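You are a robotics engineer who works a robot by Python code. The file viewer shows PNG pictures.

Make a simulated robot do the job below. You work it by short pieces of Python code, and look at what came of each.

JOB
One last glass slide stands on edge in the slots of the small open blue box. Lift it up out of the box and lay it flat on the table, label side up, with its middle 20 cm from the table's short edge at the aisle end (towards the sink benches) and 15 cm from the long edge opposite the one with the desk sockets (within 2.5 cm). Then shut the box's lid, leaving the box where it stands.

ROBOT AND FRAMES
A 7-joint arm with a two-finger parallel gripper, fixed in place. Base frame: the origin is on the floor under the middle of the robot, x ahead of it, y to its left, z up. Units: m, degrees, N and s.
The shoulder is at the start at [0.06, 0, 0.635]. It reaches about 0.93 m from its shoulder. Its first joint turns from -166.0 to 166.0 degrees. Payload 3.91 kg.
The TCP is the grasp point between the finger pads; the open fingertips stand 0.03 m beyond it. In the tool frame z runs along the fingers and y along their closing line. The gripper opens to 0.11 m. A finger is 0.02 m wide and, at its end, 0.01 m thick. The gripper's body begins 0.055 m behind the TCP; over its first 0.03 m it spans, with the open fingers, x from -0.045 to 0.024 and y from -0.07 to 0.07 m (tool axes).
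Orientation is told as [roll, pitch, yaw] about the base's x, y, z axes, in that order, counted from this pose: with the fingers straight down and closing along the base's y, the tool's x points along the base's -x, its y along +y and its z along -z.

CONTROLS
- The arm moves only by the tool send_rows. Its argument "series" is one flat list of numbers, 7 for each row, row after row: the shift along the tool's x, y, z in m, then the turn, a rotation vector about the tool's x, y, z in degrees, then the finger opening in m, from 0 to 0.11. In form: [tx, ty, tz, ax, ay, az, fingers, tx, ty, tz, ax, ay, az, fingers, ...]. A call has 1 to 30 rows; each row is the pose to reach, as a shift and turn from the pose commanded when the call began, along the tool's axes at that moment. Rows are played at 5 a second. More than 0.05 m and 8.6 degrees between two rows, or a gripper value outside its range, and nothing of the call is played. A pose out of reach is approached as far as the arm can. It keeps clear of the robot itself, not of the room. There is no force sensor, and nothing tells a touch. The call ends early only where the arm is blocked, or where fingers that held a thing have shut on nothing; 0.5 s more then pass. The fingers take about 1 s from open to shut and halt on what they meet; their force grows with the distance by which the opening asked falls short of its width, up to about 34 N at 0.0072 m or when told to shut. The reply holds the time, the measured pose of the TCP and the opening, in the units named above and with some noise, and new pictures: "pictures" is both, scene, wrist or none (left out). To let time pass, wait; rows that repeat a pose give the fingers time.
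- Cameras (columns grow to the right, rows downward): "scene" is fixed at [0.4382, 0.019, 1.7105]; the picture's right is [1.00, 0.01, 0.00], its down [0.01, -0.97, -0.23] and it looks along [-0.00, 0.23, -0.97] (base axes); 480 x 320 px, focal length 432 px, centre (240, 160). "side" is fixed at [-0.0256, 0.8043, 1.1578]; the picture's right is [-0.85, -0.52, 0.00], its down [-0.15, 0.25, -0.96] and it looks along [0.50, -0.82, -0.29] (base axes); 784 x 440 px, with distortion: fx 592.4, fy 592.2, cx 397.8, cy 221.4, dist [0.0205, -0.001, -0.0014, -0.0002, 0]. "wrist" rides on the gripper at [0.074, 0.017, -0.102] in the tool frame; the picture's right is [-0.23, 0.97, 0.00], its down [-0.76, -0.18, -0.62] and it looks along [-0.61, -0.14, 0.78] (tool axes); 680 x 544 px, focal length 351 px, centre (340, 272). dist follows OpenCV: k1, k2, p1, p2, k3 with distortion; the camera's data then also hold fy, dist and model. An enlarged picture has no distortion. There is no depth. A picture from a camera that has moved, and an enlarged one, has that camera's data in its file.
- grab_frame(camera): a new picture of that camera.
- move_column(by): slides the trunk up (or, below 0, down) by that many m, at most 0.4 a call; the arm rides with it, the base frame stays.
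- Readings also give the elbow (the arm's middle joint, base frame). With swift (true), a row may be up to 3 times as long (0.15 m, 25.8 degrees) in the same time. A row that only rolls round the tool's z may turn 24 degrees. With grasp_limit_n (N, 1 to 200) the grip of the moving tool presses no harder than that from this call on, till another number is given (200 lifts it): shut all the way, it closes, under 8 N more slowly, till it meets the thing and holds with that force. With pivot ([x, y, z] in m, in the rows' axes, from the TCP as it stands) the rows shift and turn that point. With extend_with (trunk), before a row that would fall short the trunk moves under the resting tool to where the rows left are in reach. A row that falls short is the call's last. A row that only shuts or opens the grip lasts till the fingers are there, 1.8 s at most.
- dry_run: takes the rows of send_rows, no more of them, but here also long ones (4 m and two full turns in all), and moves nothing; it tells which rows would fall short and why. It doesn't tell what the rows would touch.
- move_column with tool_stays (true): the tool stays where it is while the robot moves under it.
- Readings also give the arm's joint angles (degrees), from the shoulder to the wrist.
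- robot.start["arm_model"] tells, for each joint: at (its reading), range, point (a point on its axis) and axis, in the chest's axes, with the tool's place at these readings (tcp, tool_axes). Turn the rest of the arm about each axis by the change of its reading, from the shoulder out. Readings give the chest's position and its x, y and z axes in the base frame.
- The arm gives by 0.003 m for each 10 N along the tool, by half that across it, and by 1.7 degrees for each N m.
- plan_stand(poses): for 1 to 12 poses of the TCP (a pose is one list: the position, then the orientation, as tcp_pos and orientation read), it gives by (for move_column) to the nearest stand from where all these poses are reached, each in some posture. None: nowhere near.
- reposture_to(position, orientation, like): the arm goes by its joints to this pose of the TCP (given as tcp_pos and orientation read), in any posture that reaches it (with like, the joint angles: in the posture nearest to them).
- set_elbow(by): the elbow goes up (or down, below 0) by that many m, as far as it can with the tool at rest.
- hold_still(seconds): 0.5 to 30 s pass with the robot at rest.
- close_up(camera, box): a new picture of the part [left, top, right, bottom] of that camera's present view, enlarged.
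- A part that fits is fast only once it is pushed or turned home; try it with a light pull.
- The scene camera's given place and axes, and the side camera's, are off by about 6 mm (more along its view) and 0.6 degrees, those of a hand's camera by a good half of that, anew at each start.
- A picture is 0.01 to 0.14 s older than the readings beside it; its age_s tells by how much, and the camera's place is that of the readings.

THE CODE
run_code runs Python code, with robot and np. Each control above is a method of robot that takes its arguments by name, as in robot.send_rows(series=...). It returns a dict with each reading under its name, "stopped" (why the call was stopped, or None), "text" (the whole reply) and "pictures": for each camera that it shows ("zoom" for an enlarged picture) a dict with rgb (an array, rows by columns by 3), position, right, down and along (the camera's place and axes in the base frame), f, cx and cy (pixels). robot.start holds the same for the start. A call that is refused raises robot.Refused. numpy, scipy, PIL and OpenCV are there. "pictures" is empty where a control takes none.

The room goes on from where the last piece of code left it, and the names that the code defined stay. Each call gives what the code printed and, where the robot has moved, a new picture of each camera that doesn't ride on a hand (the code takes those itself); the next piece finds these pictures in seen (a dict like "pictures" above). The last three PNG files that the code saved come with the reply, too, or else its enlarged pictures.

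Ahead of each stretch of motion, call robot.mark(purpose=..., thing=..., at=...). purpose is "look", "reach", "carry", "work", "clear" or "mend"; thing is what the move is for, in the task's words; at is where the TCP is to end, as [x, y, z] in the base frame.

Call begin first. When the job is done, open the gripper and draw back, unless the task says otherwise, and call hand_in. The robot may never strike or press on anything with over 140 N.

Request:
begin()

```text
The code runs in /workdir/runs/start0.
clock: 0.0
tcp_pos: [0.4075, -0.1295, 0.9813]
orientation: [0.0, 0.1, 0.1]
finger_gap: 0.1099
joint angles: [20.3, 5.5, -0.4, 59.4, 0.0, 115.1, -20.7]
elbow: [0.128, -0.0227, 1.0038]
trunk travel left (down, up): [-0.19, 0.0]
chest position: [0.0, 0.0013, 0.6347]
chest axes: [[1.0, 0.0, -0.0012], [0.0, 1.0, -0.0005], [0.0012, 0.0005, 1.0]]
at 0 s; pictures: scene, side
```

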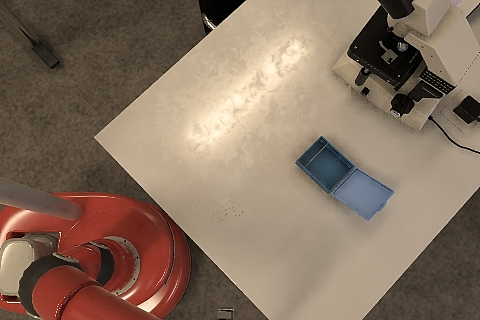

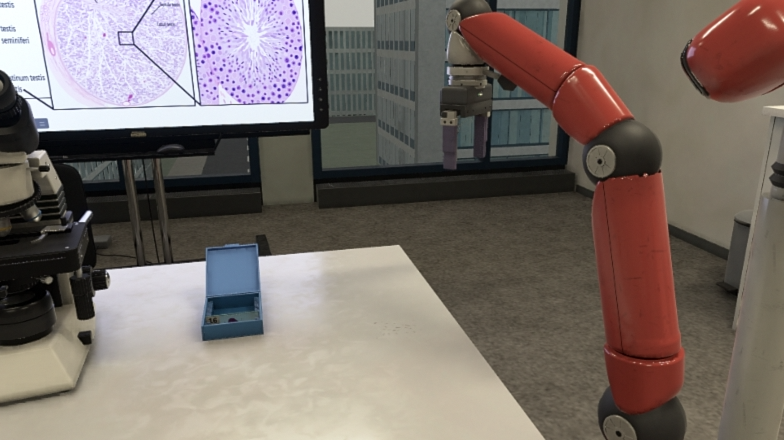

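```python
import numpy as np, cv2
from PIL import Image
print(robot.start.keys())
print(robot.start['text'])
print(robot.start['arm_model'])
for k,v in robot.start['pictures'].items():
    print(k,{a:b for a,b in v.items() if a!='rgb'})
r=robot.close_up(camera='scene',box=[285,125,405,225]); z1=r['pictures']['zoom']; print({a:b for a,b in z1.items() if a!='rgb'}, z1['rgb'].shape)
Image.fromarray(z1['rgb']).save('a.png')
r=robot.close_up(camera='side',box=[170,235,300,350]); z2=r['pictures']['zoom']; print({a:b for a,b in z2.items() if a!='rgb'}, z2['rgb'].shape)
Image.fromarray(z2['rgb']).save('b.png')
r=robot.grab_frame(camera='wrist'); w0=r['pictures']['wrist']; print({a:b for a,b in w0.items() if a!='rgb'})
Image.fromarray(w0['rgb']).save('c.png')
```

```text
dict_keys(['stopped', 'text', 'clock', 'tcp_pos', 'orientation', 'finger_gap', 'joint angles', 'elbow', 'trunk travel left (down, up)', 'chest position', 'chest axes', 'pictures', 'arm_model'])
clock: 0.0
tcp_pos: [0.4075, -0.1295, 0.9813]
orientation: [0.0, 0.1, 0.1]
finger_gap: 0.1099
joint angles: [20.3, 5.5, -0.4, 59.4, 0.0, 115.1, -20.7]
elbow: [0.128, -0.0227, 1.0038]
trunk travel left (down, up): [-0.19, 0.0]
chest position: [0.0, 0.0013, 0.6347]
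chest axes: [[1.0, 0.0, -0.0012], [0.0, 1.0, -0.0005], [0.0012, 0.0005, 1.0]]
{'at': [20.28, 5.51, -0.4, 59.36, 0.05, 115.12, -20.66], 'range': [[-164.0, 164.0], [-84.0, 118.0], [-147.0, 147.0], [2.0, 147.0], [-164.0, 164.0], [-115.0, 115.0], [-172.0, 172.0]], 'point': [[0.0594, -0.0002, -0.1672], [0.0592, -0.0003, 0.0003], [0.0692, -0.0041, 0.1121], [0.1279, -0.0263, 0.3694], [0.2064, -0.0559, 0.4509], [0.4054, -0.131, 0.5508], [0.4055, -0.131, 0.4808]], 'axis': [[0.0012, 0.0005, -1.0], [0.3465, 0.938, 0.0009], [0.0888, -0.0337, 0.9955], [0.353, 0.9356, 0.0002], [0.8466, -0.3196, 0.4255], [0.3527, 0.9357, 0.0009], [0.0014, 0.0005, -1.0]], 'slides': [False, False, False, False, False, False, False], 'tcp': [0.4057, -0.131, 0.3458], 'tool_axes': [[-1.0, 0.0, -0.0014], [0.0, 1.0, 0.0005], [0.0014, 0.0005, -1.0]]}
scene {'position': array([0.4382, 0.019 , 1.7105]), 'right': array([1.    , 0.0074, 0.    ]), 'down': array([ 0.0072, -0.9734, -0.229 ]), 'along': array([-0.0017,  0.229 , -0.9734]), 'f': 432.2, 'cx': 240.0, 'cy': 160.0, 'age_s': 0.104}
wrist {'position': array([ 0.3332, -0.1127,  1.0815]), 'right': array([ 0.2269,  0.9739, -0.0014]), 'down': array([ 0.7631, -0.1769,  0.6216]), 'along': array([ 0.6051, -0.1422, -0.7833]), 'f': 350.7, 'cx': 340.0, 'cy': 272.0, 'age_s': 0.026}
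side {'position': array([-0.0256,  0.8043,  1.1578]), 'right': array([-0.8532, -0.5216,  0.    ]), 'down': array([-0.1515,  0.2477, -0.9569]), 'along': array([ 0.4992, -0.8164, -0.2903]), 'f': 592.4, 'cx': 397.8, 'cy': 221.4, 'fy': 592.2, 'dist': array([ 0.0205, -0.001 , -0.0014, -0.0002,  0.    ]), 'model': 'radial', 'age_s': 0.083}
{'position': array([0.4382, 0.019 , 1.7105]), 'right': array([1.    , 0.0074, 0.    ]), 'down': array([ 0.0072, -0.9734, -0.229 ]), 'along': array([-0.0017,  0.229 , -0.9734]), 'f': 1383.2, 'cx': -96.0, 'cy': 112.0, 'age_s': 0.104} (320, 480, 3)
{'position': array([-0.0256,  0.8043,  1.1578]), 'right': array([-0.8532, -0.5216,  0.    ]), 'down': array([-0.1515,  0.2477, -0.9569]), 'along': array([ 0.4992, -0.8164, -0.2903]), 'f': 2284.8, 'cx': 1018.1, 'cy': -52.7, 'age_s': 0.083} (443, 784, 3)
{'position': array([ 0.3332, -0.1127,  1.0815]), 'right': array([ 0.2269,  0.9739, -0.0014]), 'down': array([ 0.7631, -0.1769,  0.6216]), 'along': array([ 0.6051, -0.1422, -0.7833]), 'f': 350.7, 'cx': 340.0, 'cy': 272.0, 'age_s': 0.026}
at 0 s; pictures: a.png, b.png, c.png
```

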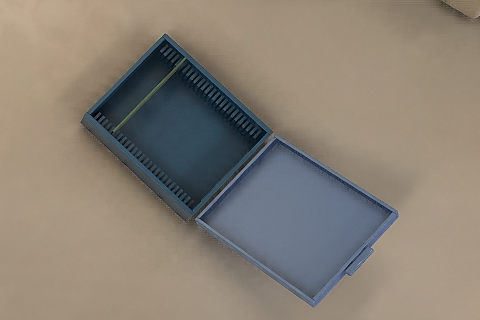

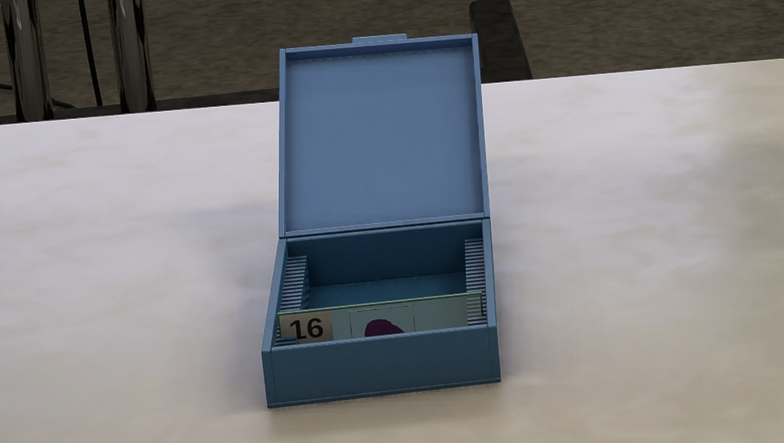

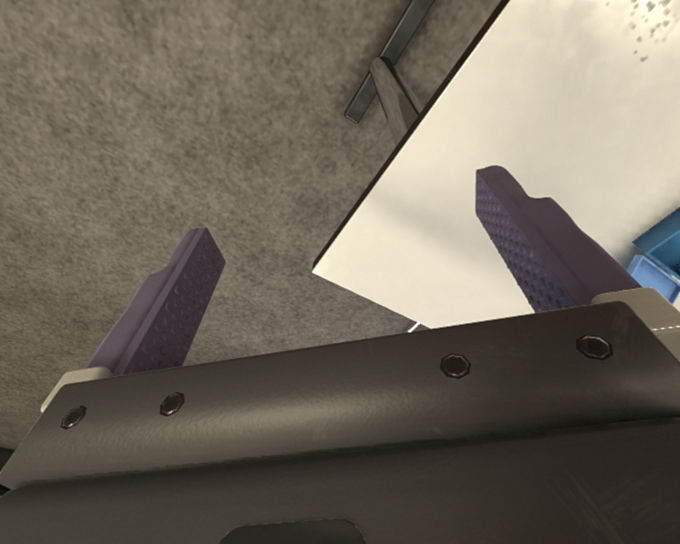

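```python
def up(im,s): return cv2.resize(im,None,fx=s,fy=s,interpolation=cv2.INTER_CUBIC)
def save(im,n): Image.fromarray(im).save(n)
S0=robot.grab_frame(camera='scene')['pictures']['scene']
D0=robot.grab_frame(camera='side')['pictures']['side']
save(up(S0['rgb'],3),'a.png')
save(up(D0['rgb'],2),'b.png')
z=robot.close_up(camera='scene',box=[360,60,480,180])['pictures']['zoom']
save(up(z['rgb'],2),'c.png')
```

```text
at 0 s; pictures: a.png, b.png, c.png
```

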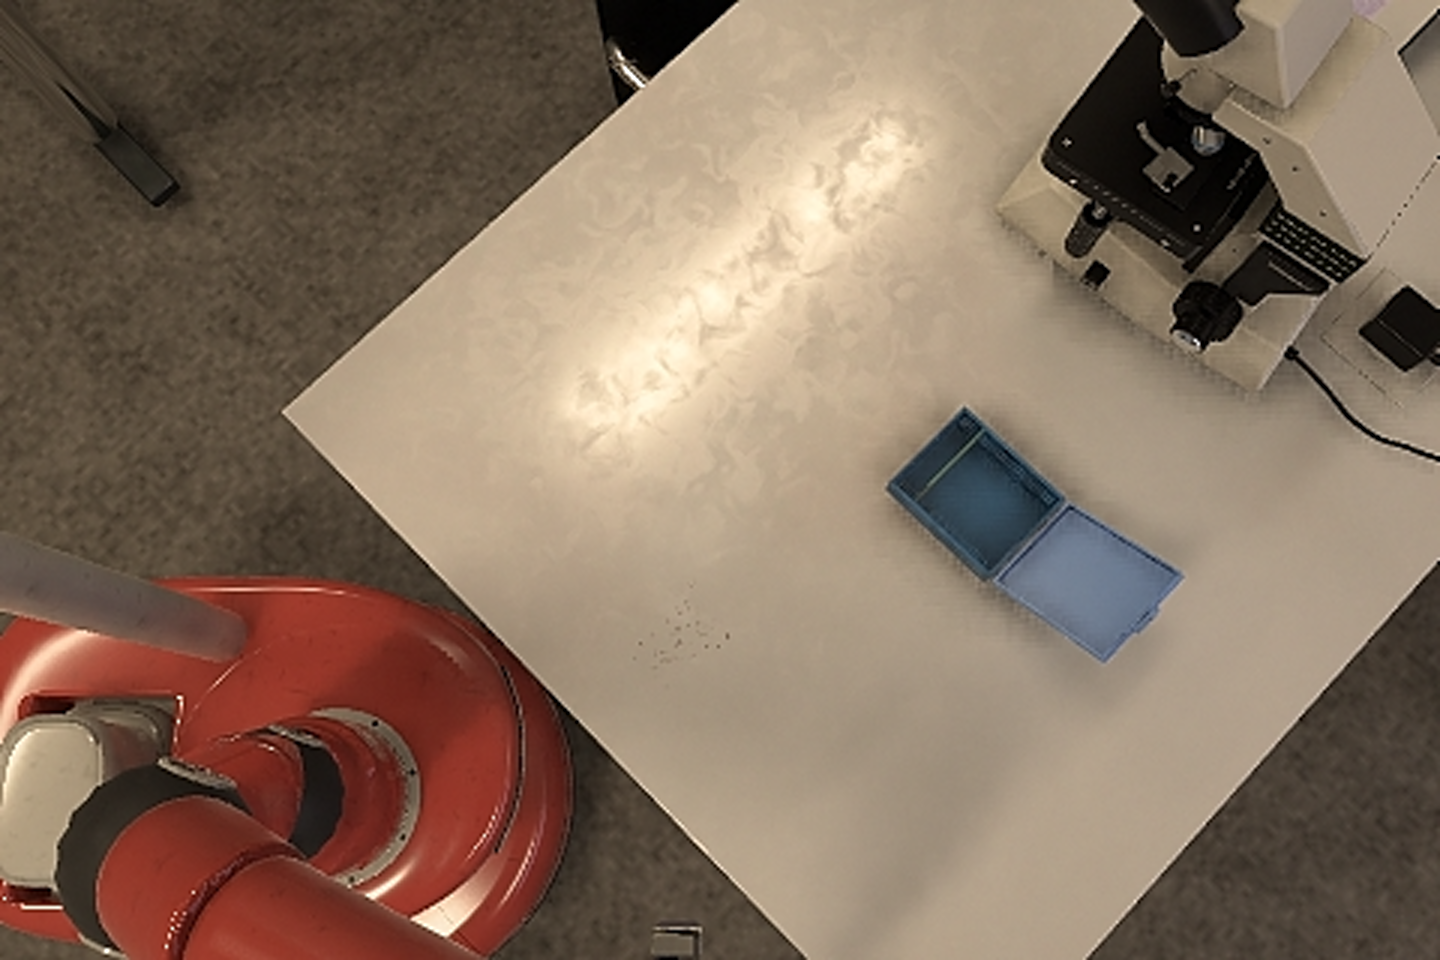

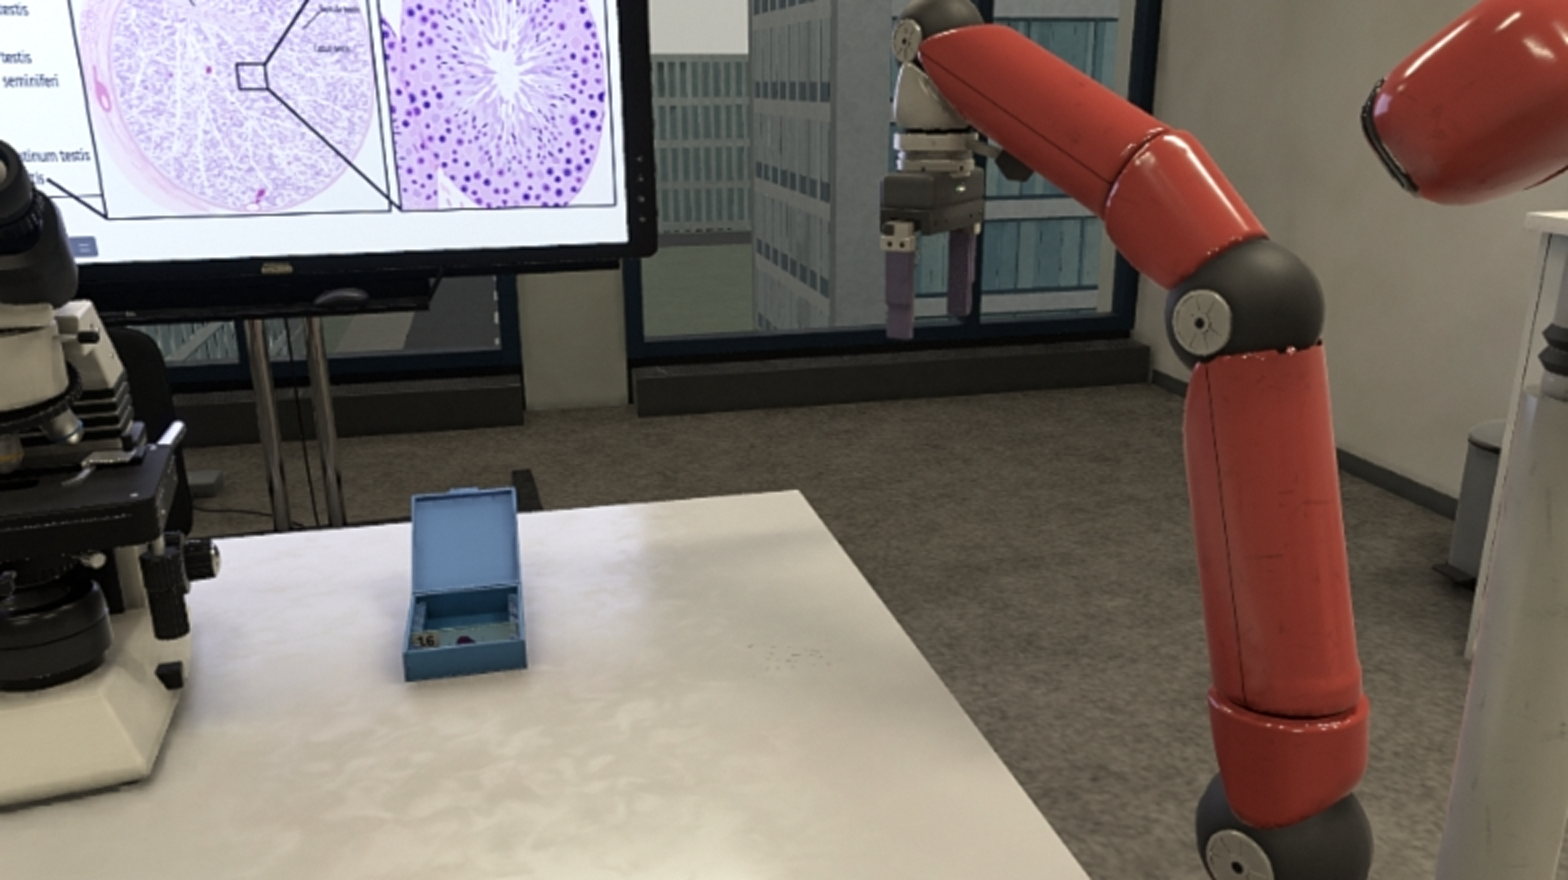

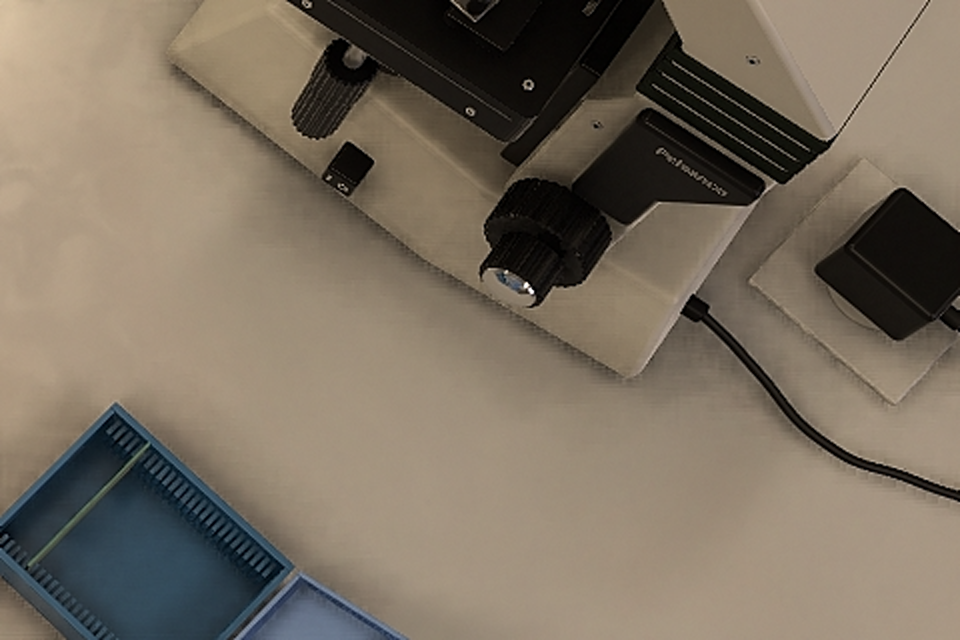

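```python
ZS=robot.close_up(camera='scene',box=[285,133,365,197])['pictures']['zoom']
ZD=robot.close_up(camera='side',box=[195,280,275,345])['pictures']['zoom']
ZS2=robot.close_up(camera='scene',box=[325,162,405,226])['pictures']['zoom']
for z in (ZS,ZD,ZS2): print(z['f'],z['cx'],z['cy'],z['rgb'].shape)
def gam(im,g=0.7): return (255*(im/255.)**g).astype(np.uint8)
save(up(gam(ZS['rgb']),3),'a.png'); save(up(gam(ZD['rgb']),2),'b.png'); save(up(ZS2['rgb'],3),'c.png')
```

```text
2161.2 -185.0 135.0 (320, 480, 3)
4041.4 1500.2 -399.7 (443, 784, 3)
2161.2 -385.0 -10.0 (320, 480, 3)
at 0 s; pictures: a.png, b.png, c.png
```

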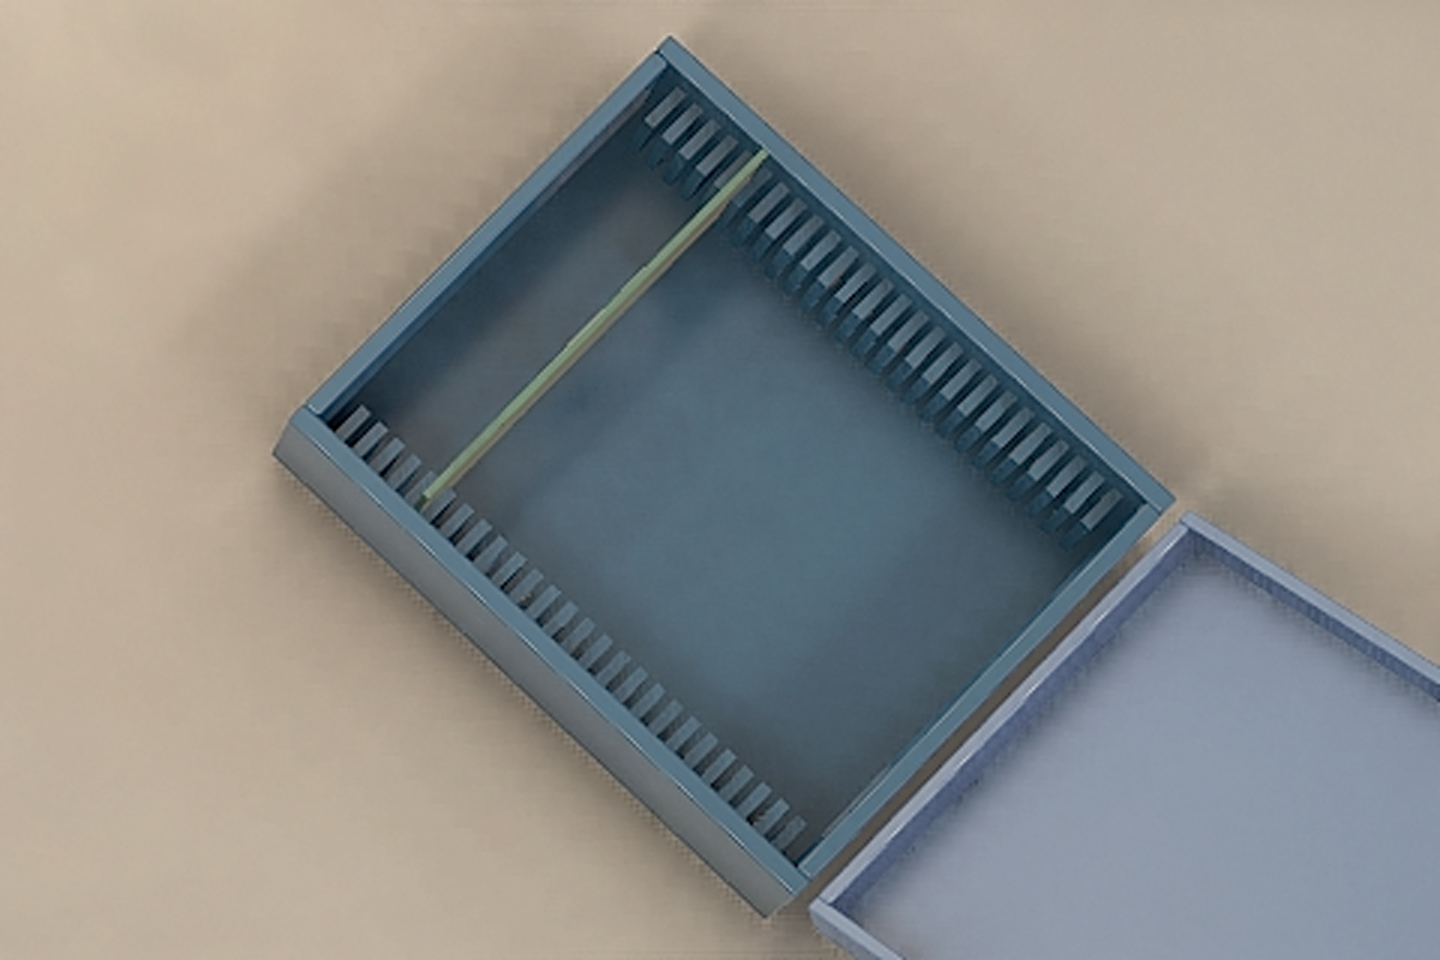

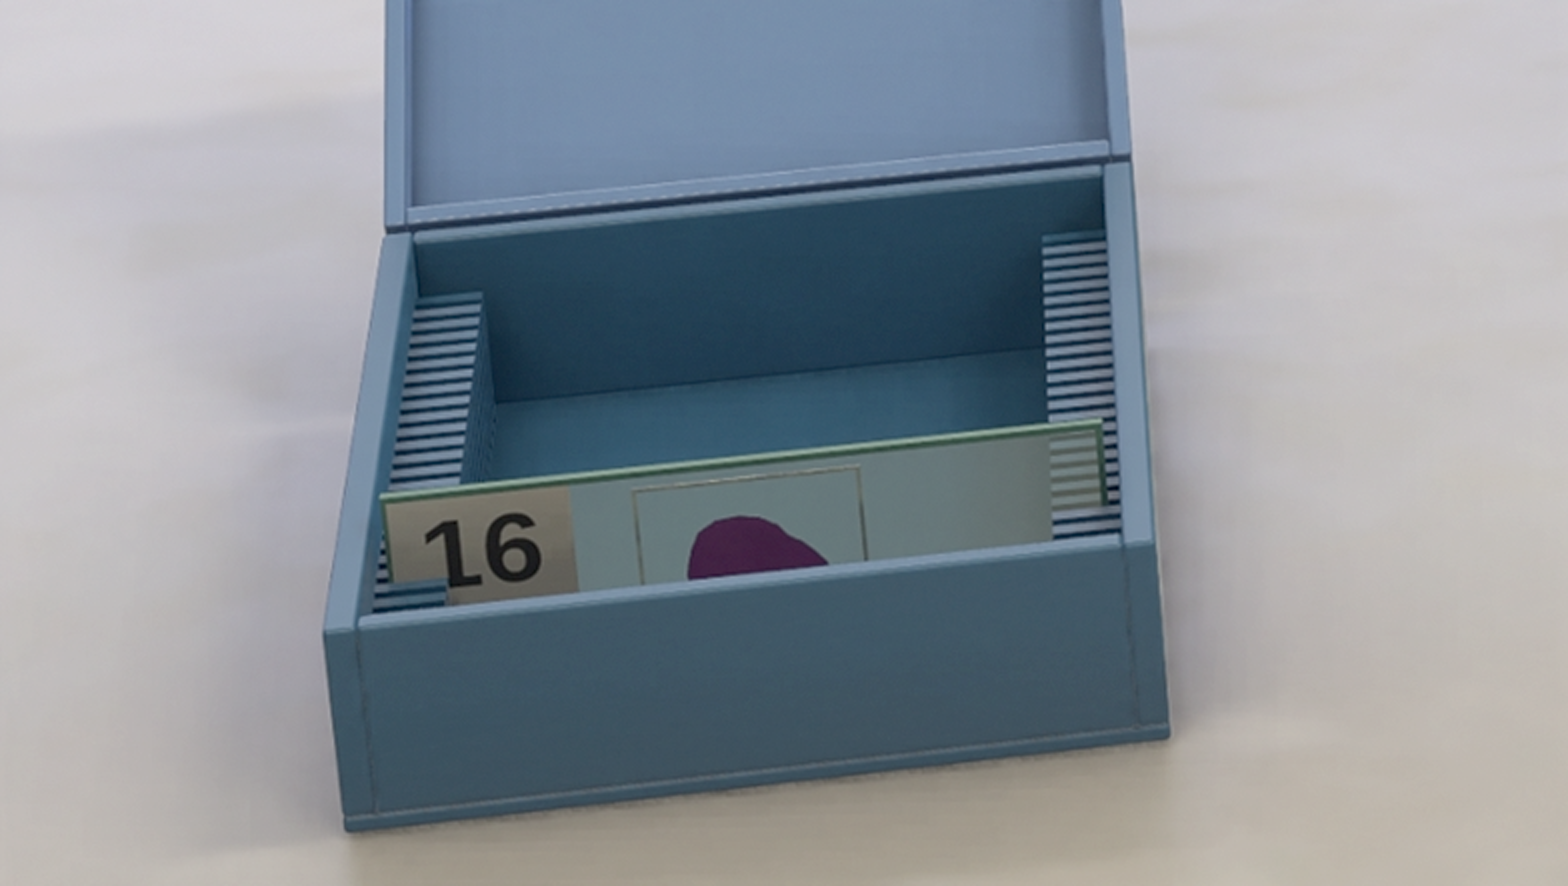

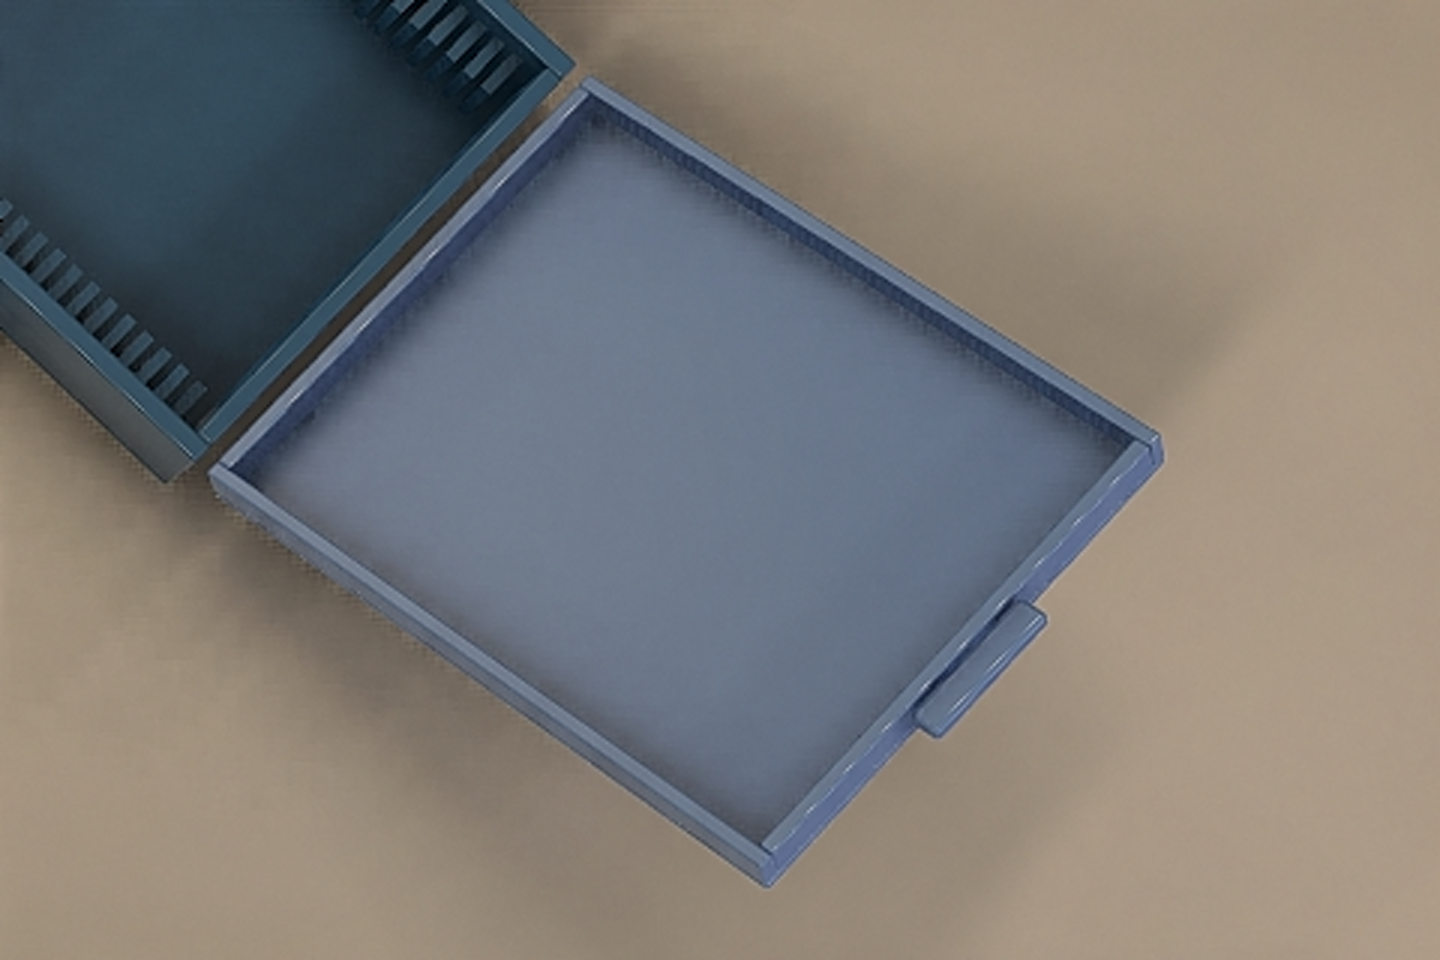

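```python
def ray(c,u,v,s=1):
    # u,v in picture upscaled by s (continuous coords, pixel edges at integers)
    u=u/s; v=v/s
    x=(u-c['cx'])/c['f']; y=(v-c['cy'])/c.get('fy',c['f'])
    if 'dist' in c:
        p=cv2.undistortPoints(np.array([[[x,y]]],float),np.eye(3),np.array(c['dist'],float))[0,0]; x,y=p
    d=np.array(c['along'])+x*np.array(c['right'])+y*np.array(c['down'])
    return np.array(c['position'],float),d/np.linalg.norm(d)
def tri(*rs):
    A=np.zeros((3,3));b=np.zeros(3)
    for o,d in rs:
        M=np.eye(3)-np.outer(d,d);A+=M;b+=M@o
    p=np.linalg.solve(A,b)
    return p,[float(np.linalg.norm(np.cross(p-o,d))) for o,d in rs]
def onz(r,z):
    o,d=r; return o+d*(z-o[2])/d[2]
def proj(c,p,s=1):
    q=np.array(p)-c['position']; x=q@c['right']/(q@c['along']); y=q@c['down']/(q@c['along'])
    if 'dist' in c:
        k1,k2,p1,p2,k3=c['dist']; r2=x*x+y*y; k=1+k1*r2+k2*r2*r2
        x,y=x*k+2*p1*x*y+p2*(r2+2*x*x), y*k+p1*(r2+2*y*y)+2*p2*x*y
    return np.array([c['cx']+c['f']*x,c['cy']+c.get('fy',c['f'])*y])*s
np.set_printoptions(precision=4,suppress=True,linewidth=150)
pairs={'FL':((670,35),(323,630)),'FR':((298,410),(1154,540)),'BL':((1177,499),(385,235)),'BR':((795,895),(1131,161)),
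'sL':((765,153),(380,495)),'sR':((424,497),(1102,421)),'FRb':((273,454),(1170,738))}
P={}
for k,(a,b) in pairs.items():
    P[k],e=tri(ray(ZS,*a,3),ray(ZD,*b,2)); print(k,P[k],e)
for a,b in [('FL','FR'),('BL','BR'),('FL','BL'),('FR','BR'),('sL','sR'),('FR','FRb')]:
    d=P[b]-P[a]; print(a,b,np.linalg.norm(d),np.degrees(np.arctan2(d[1],d[0])))
for k,(a,b) in {'lidL':((1158,432),(279,49)),'lidR':((766,868),(477,34)),'lid0L':((588,76),None)}.items():
    if b: P[k],e=tri(ray(ZS2,*a,3),ray(z2,*b)); print(k,P[k],e)
print('corner far', tri(ray(D0,799,490,2),ray(w0,313,272)))
```

```text
FL [0.6187 0.2968 0.7684] [0.0036610031064818064, 0.003661003106481932]
FR [0.5597 0.2372 0.769 ] [0.005197927289216663, 0.005197927289216486]
BL [0.691  0.2252 0.7693] [0.003949896366222745, 0.003949896366222797]
BR [0.6313 0.1652 0.7698] [0.004412367491893285, 0.004412367491893271]
sL [0.6315 0.2773 0.7726] [0.003578074475879893, 0.0035780744758796847]
sR [0.5784 0.2239 0.7728] [0.004140396217610409, 0.00414039621761037]
FRb [0.5594 0.2364 0.745 ] [0.004556372833492019, 0.00455637283349197]
FL FR 0.08386605974651741 -134.7012980326273
BL BR 0.08463217898359329 -134.85918253355814
FL BL 0.10179204558872486 -44.74793950958248
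FR BR 0.10156147610093522 -45.18046977817594
sL sR 0.07532658584963409 -134.84048471532137
FR FRb 0.02405868801023101 -108.0285529355947
lidL [0.7545 0.1622 0.8221] [0.003502901620602762, 0.003502901620602923]
lidR [0.6959 0.1013 0.8218] [0.004486904567186908, 0.004486904567186885]
corner far (array([ 0.5861, -0.2053,  0.7468]), [0.0014822600981401301, 0.001482260098139979])
at 0 s; pictures: none, as the robot has not moved
```

```python
ZG=robot.close_up(camera='side',box=[410,50,540,180])['pictures']['zoom']
ZG2=robot.close_up(camera='side',box=[430,105,500,178])['pictures']['zoom']
save(up(gam(ZG['rgb']),2),'a.png'); save(up(gam(ZG2['rgb']),2),'b.png')
save(up(gam(w0['rgb']),2),'c.png')
tcp=np.array(robot.start['tcp_pos'])
for sy in (1,-1):
  for yy in (0.055,0.065):
    for xx in (-0.01,0.01):
        p=tcp+[xx,sy*yy,-0.03]
        print(xx,sy*yy,proj(ZG2,p,2),proj(w0,p,2))
```

```text
-0.01 0.055 [676.9565 800.7997] [949.1185 344.018 ]
0.01 0.055 [546.6756 785.0637] [948.6176 432.9624]
-0.01 0.065 [644.5199 813.9005] [1002.9357  332.6396]
0.01 0.065 [513.4921 797.9028] [997.9733 423.3917]
-0.01 -0.055 [1001.3453  669.7824] [423.9831 455.0456]
0.01 -0.055 [878.8383 656.5466] [462.4699 527.2324]
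-0.01 -0.065 [1028.1763  658.9456] [381.5844 464.0098]
0.01 -0.065 [906.3371 645.9071] [422.8556 534.9141]
at 0 s; pictures: a.png, b.png, c.png
```

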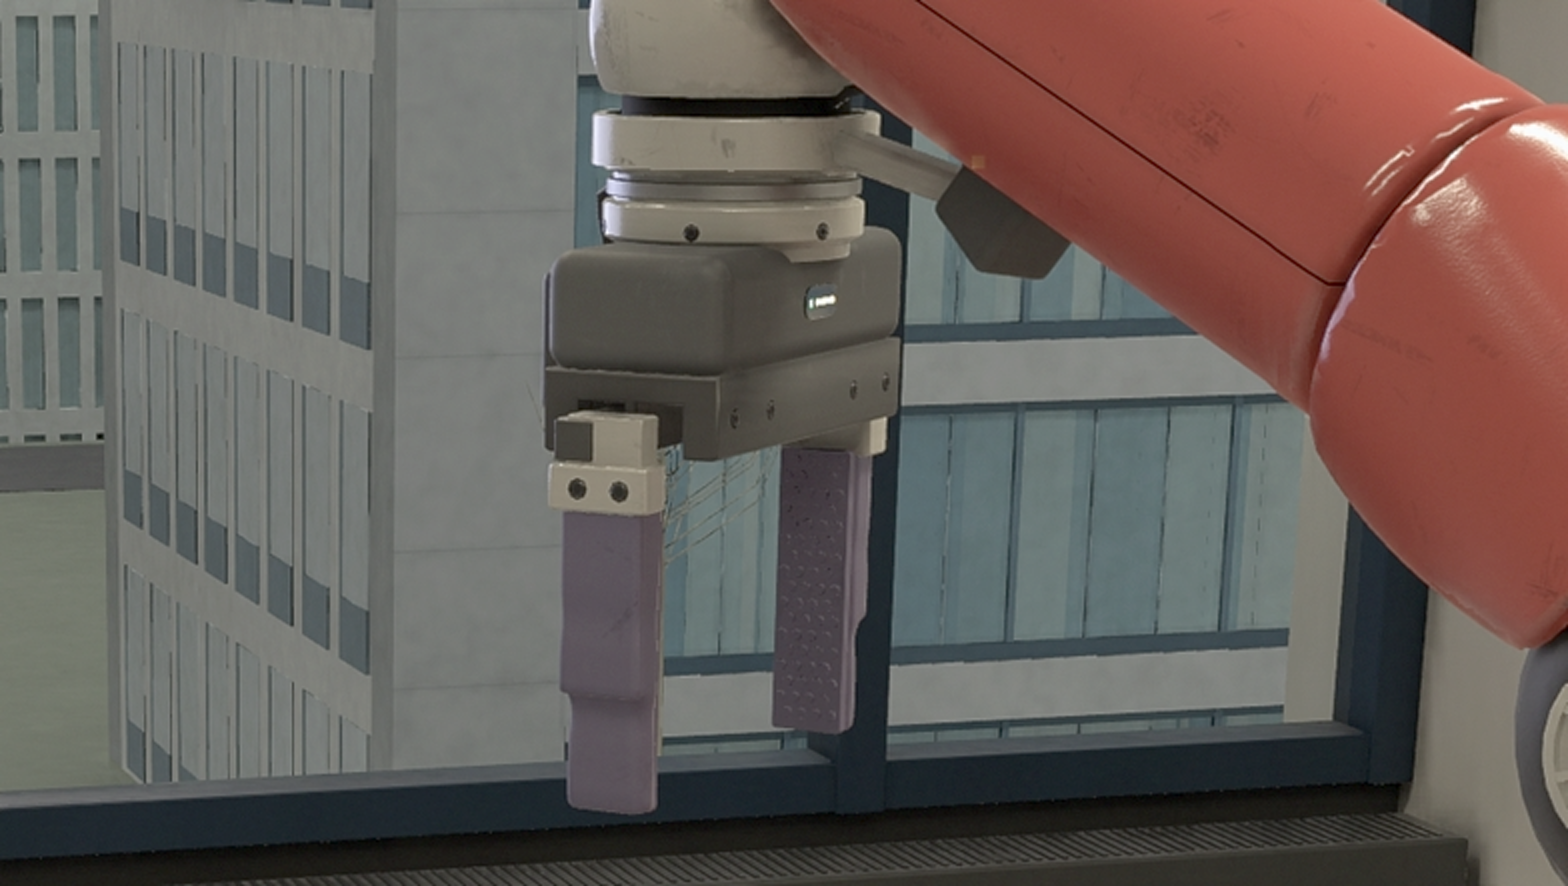

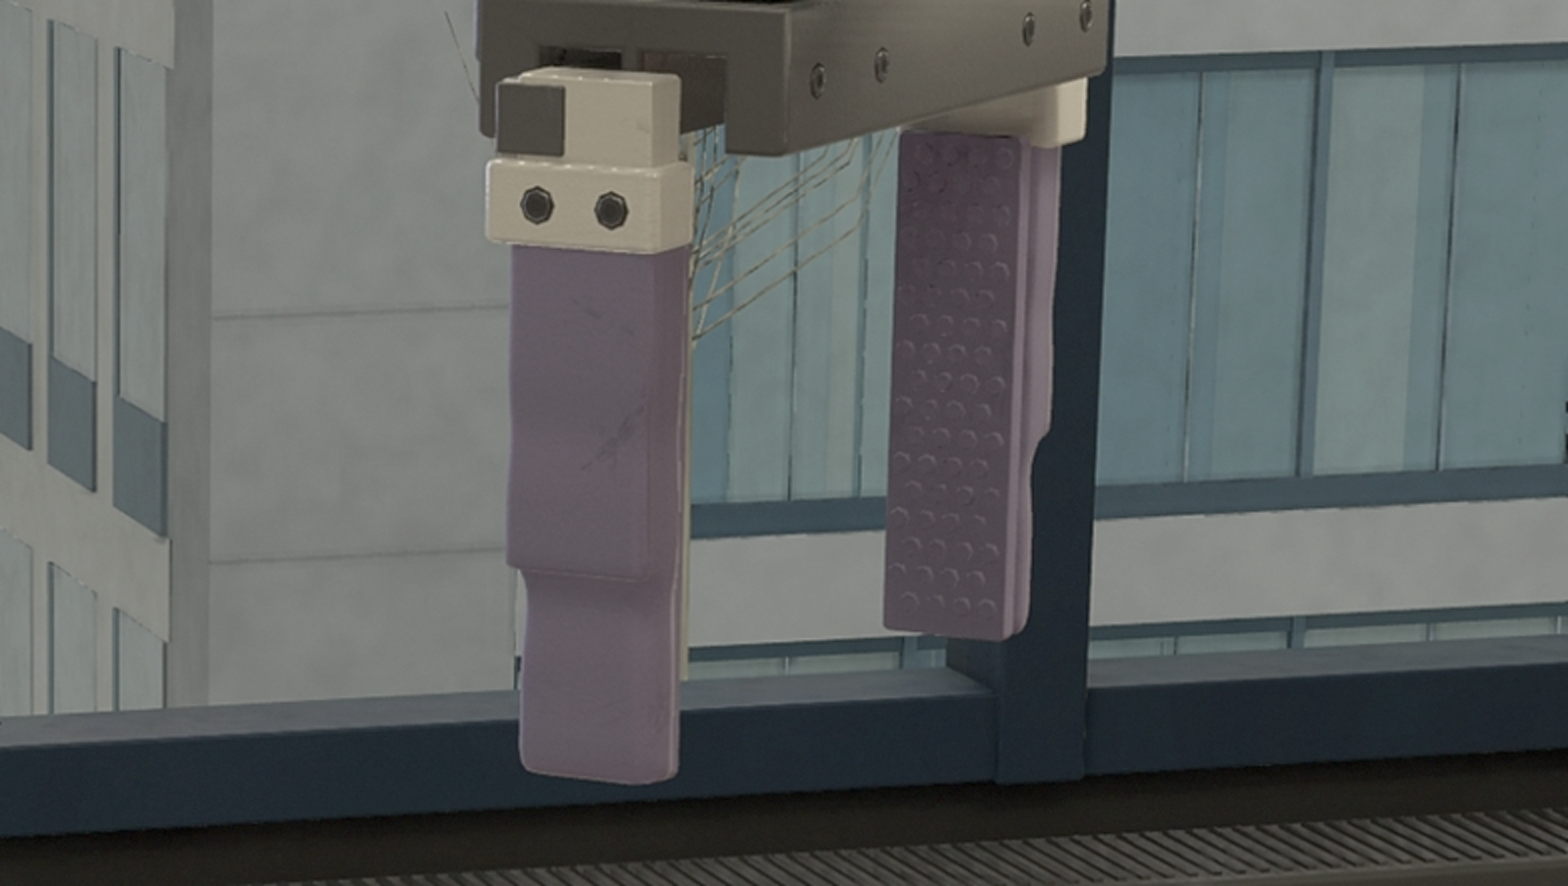

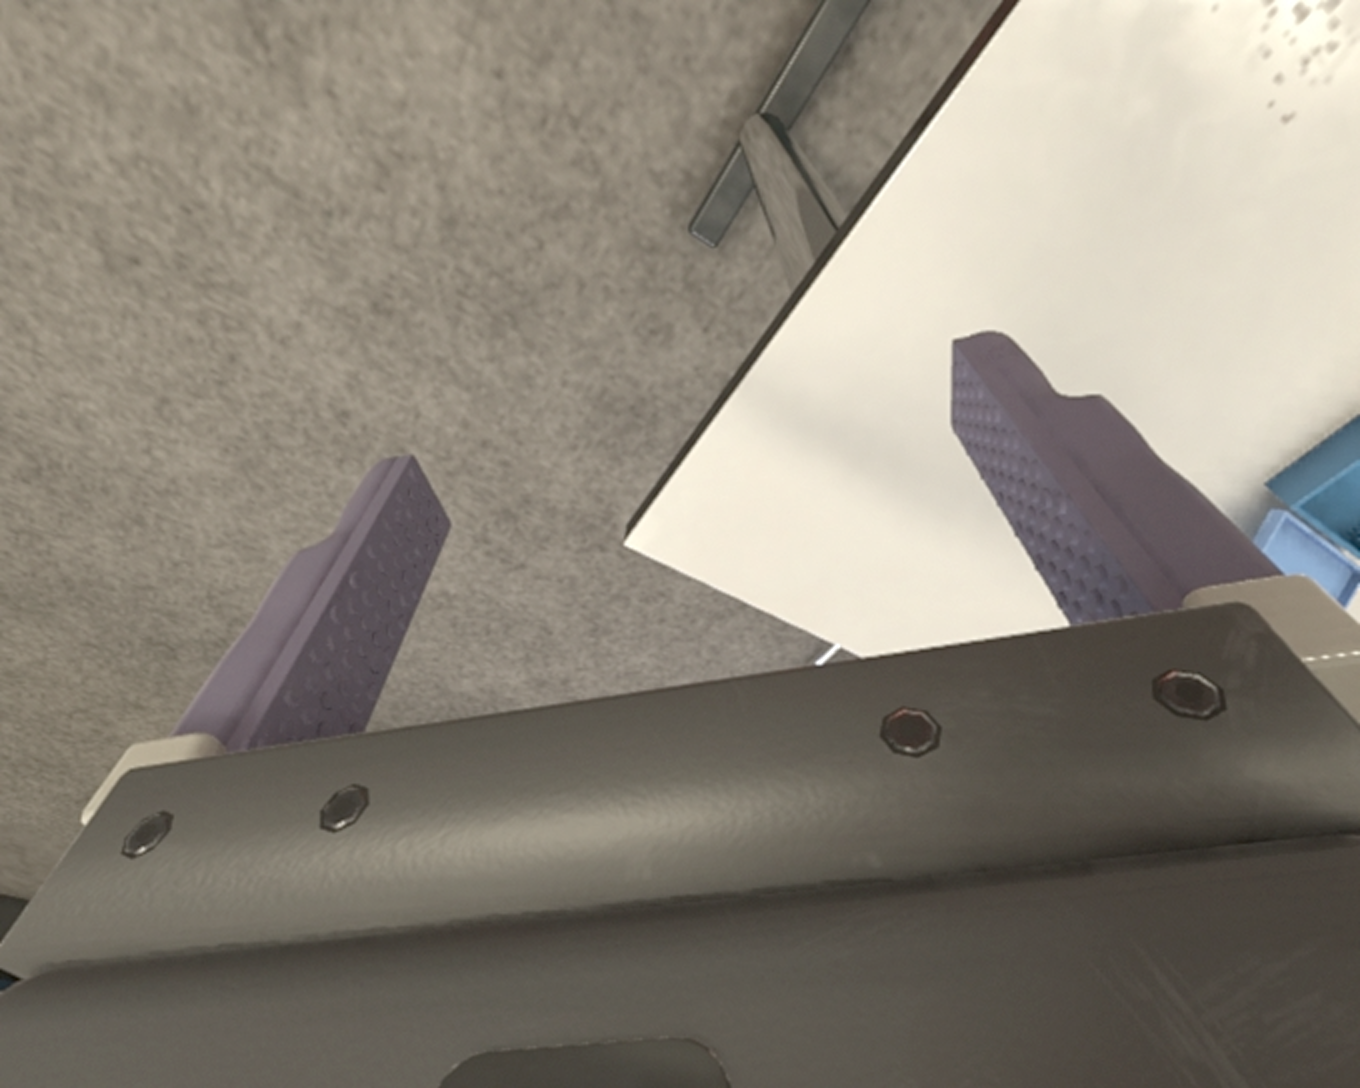

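```python
from scipy.spatial.transform import Rotation as Rot, Slerp
from scipy.optimize import least_squares
R0=np.diag([-1.,1,-1])
def Rof(o): return Rot.from_euler('xyz',o,degrees=True).as_matrix()@R0
def oof(R): return Rot.from_matrix(R@R0).as_euler('xyz',degrees=True)
def pose(r): return np.array(r['tcp_pos'],float),Rof(r['orientation'])
def avgpose(n=8):
    rs=[robot.grab_frame(camera='scene') for _ in range(n)]
    if 'tcp_pos' not in rs[0]: return None
    p=np.array([r['tcp_pos'] for r in rs]);o=np.array([r['orientation'] for r in rs])
    print('pose',p.mean(0),p.std(0),o.mean(0),o.std(0),'gap',np.mean([r['finger_gap'] for r in rs]))
    return p.mean(0),Rof(o.mean(0))
print(robot.grab_frame(camera='scene')['text'])
T0=avgpose() or pose(robot.start)
ZC=robot.close_up(camera='scene',box=[70,110,150,164])['pictures']['zoom']
ZC2=robot.close_up(camera='side',box=[330,225,460,345])['pictures']['zoom']
ZC3=robot.close_up(camera='scene',box=[180,185,260,239])['pictures']['zoom']
save(up(ZC['rgb'],2),'a.png');save(up(ZC2['rgb'],2),'b.png');save(up(ZC3['rgb'],2),'c.png')
```

```text
taken
at 0 s; pictures: a.png, b.png, c.png
```

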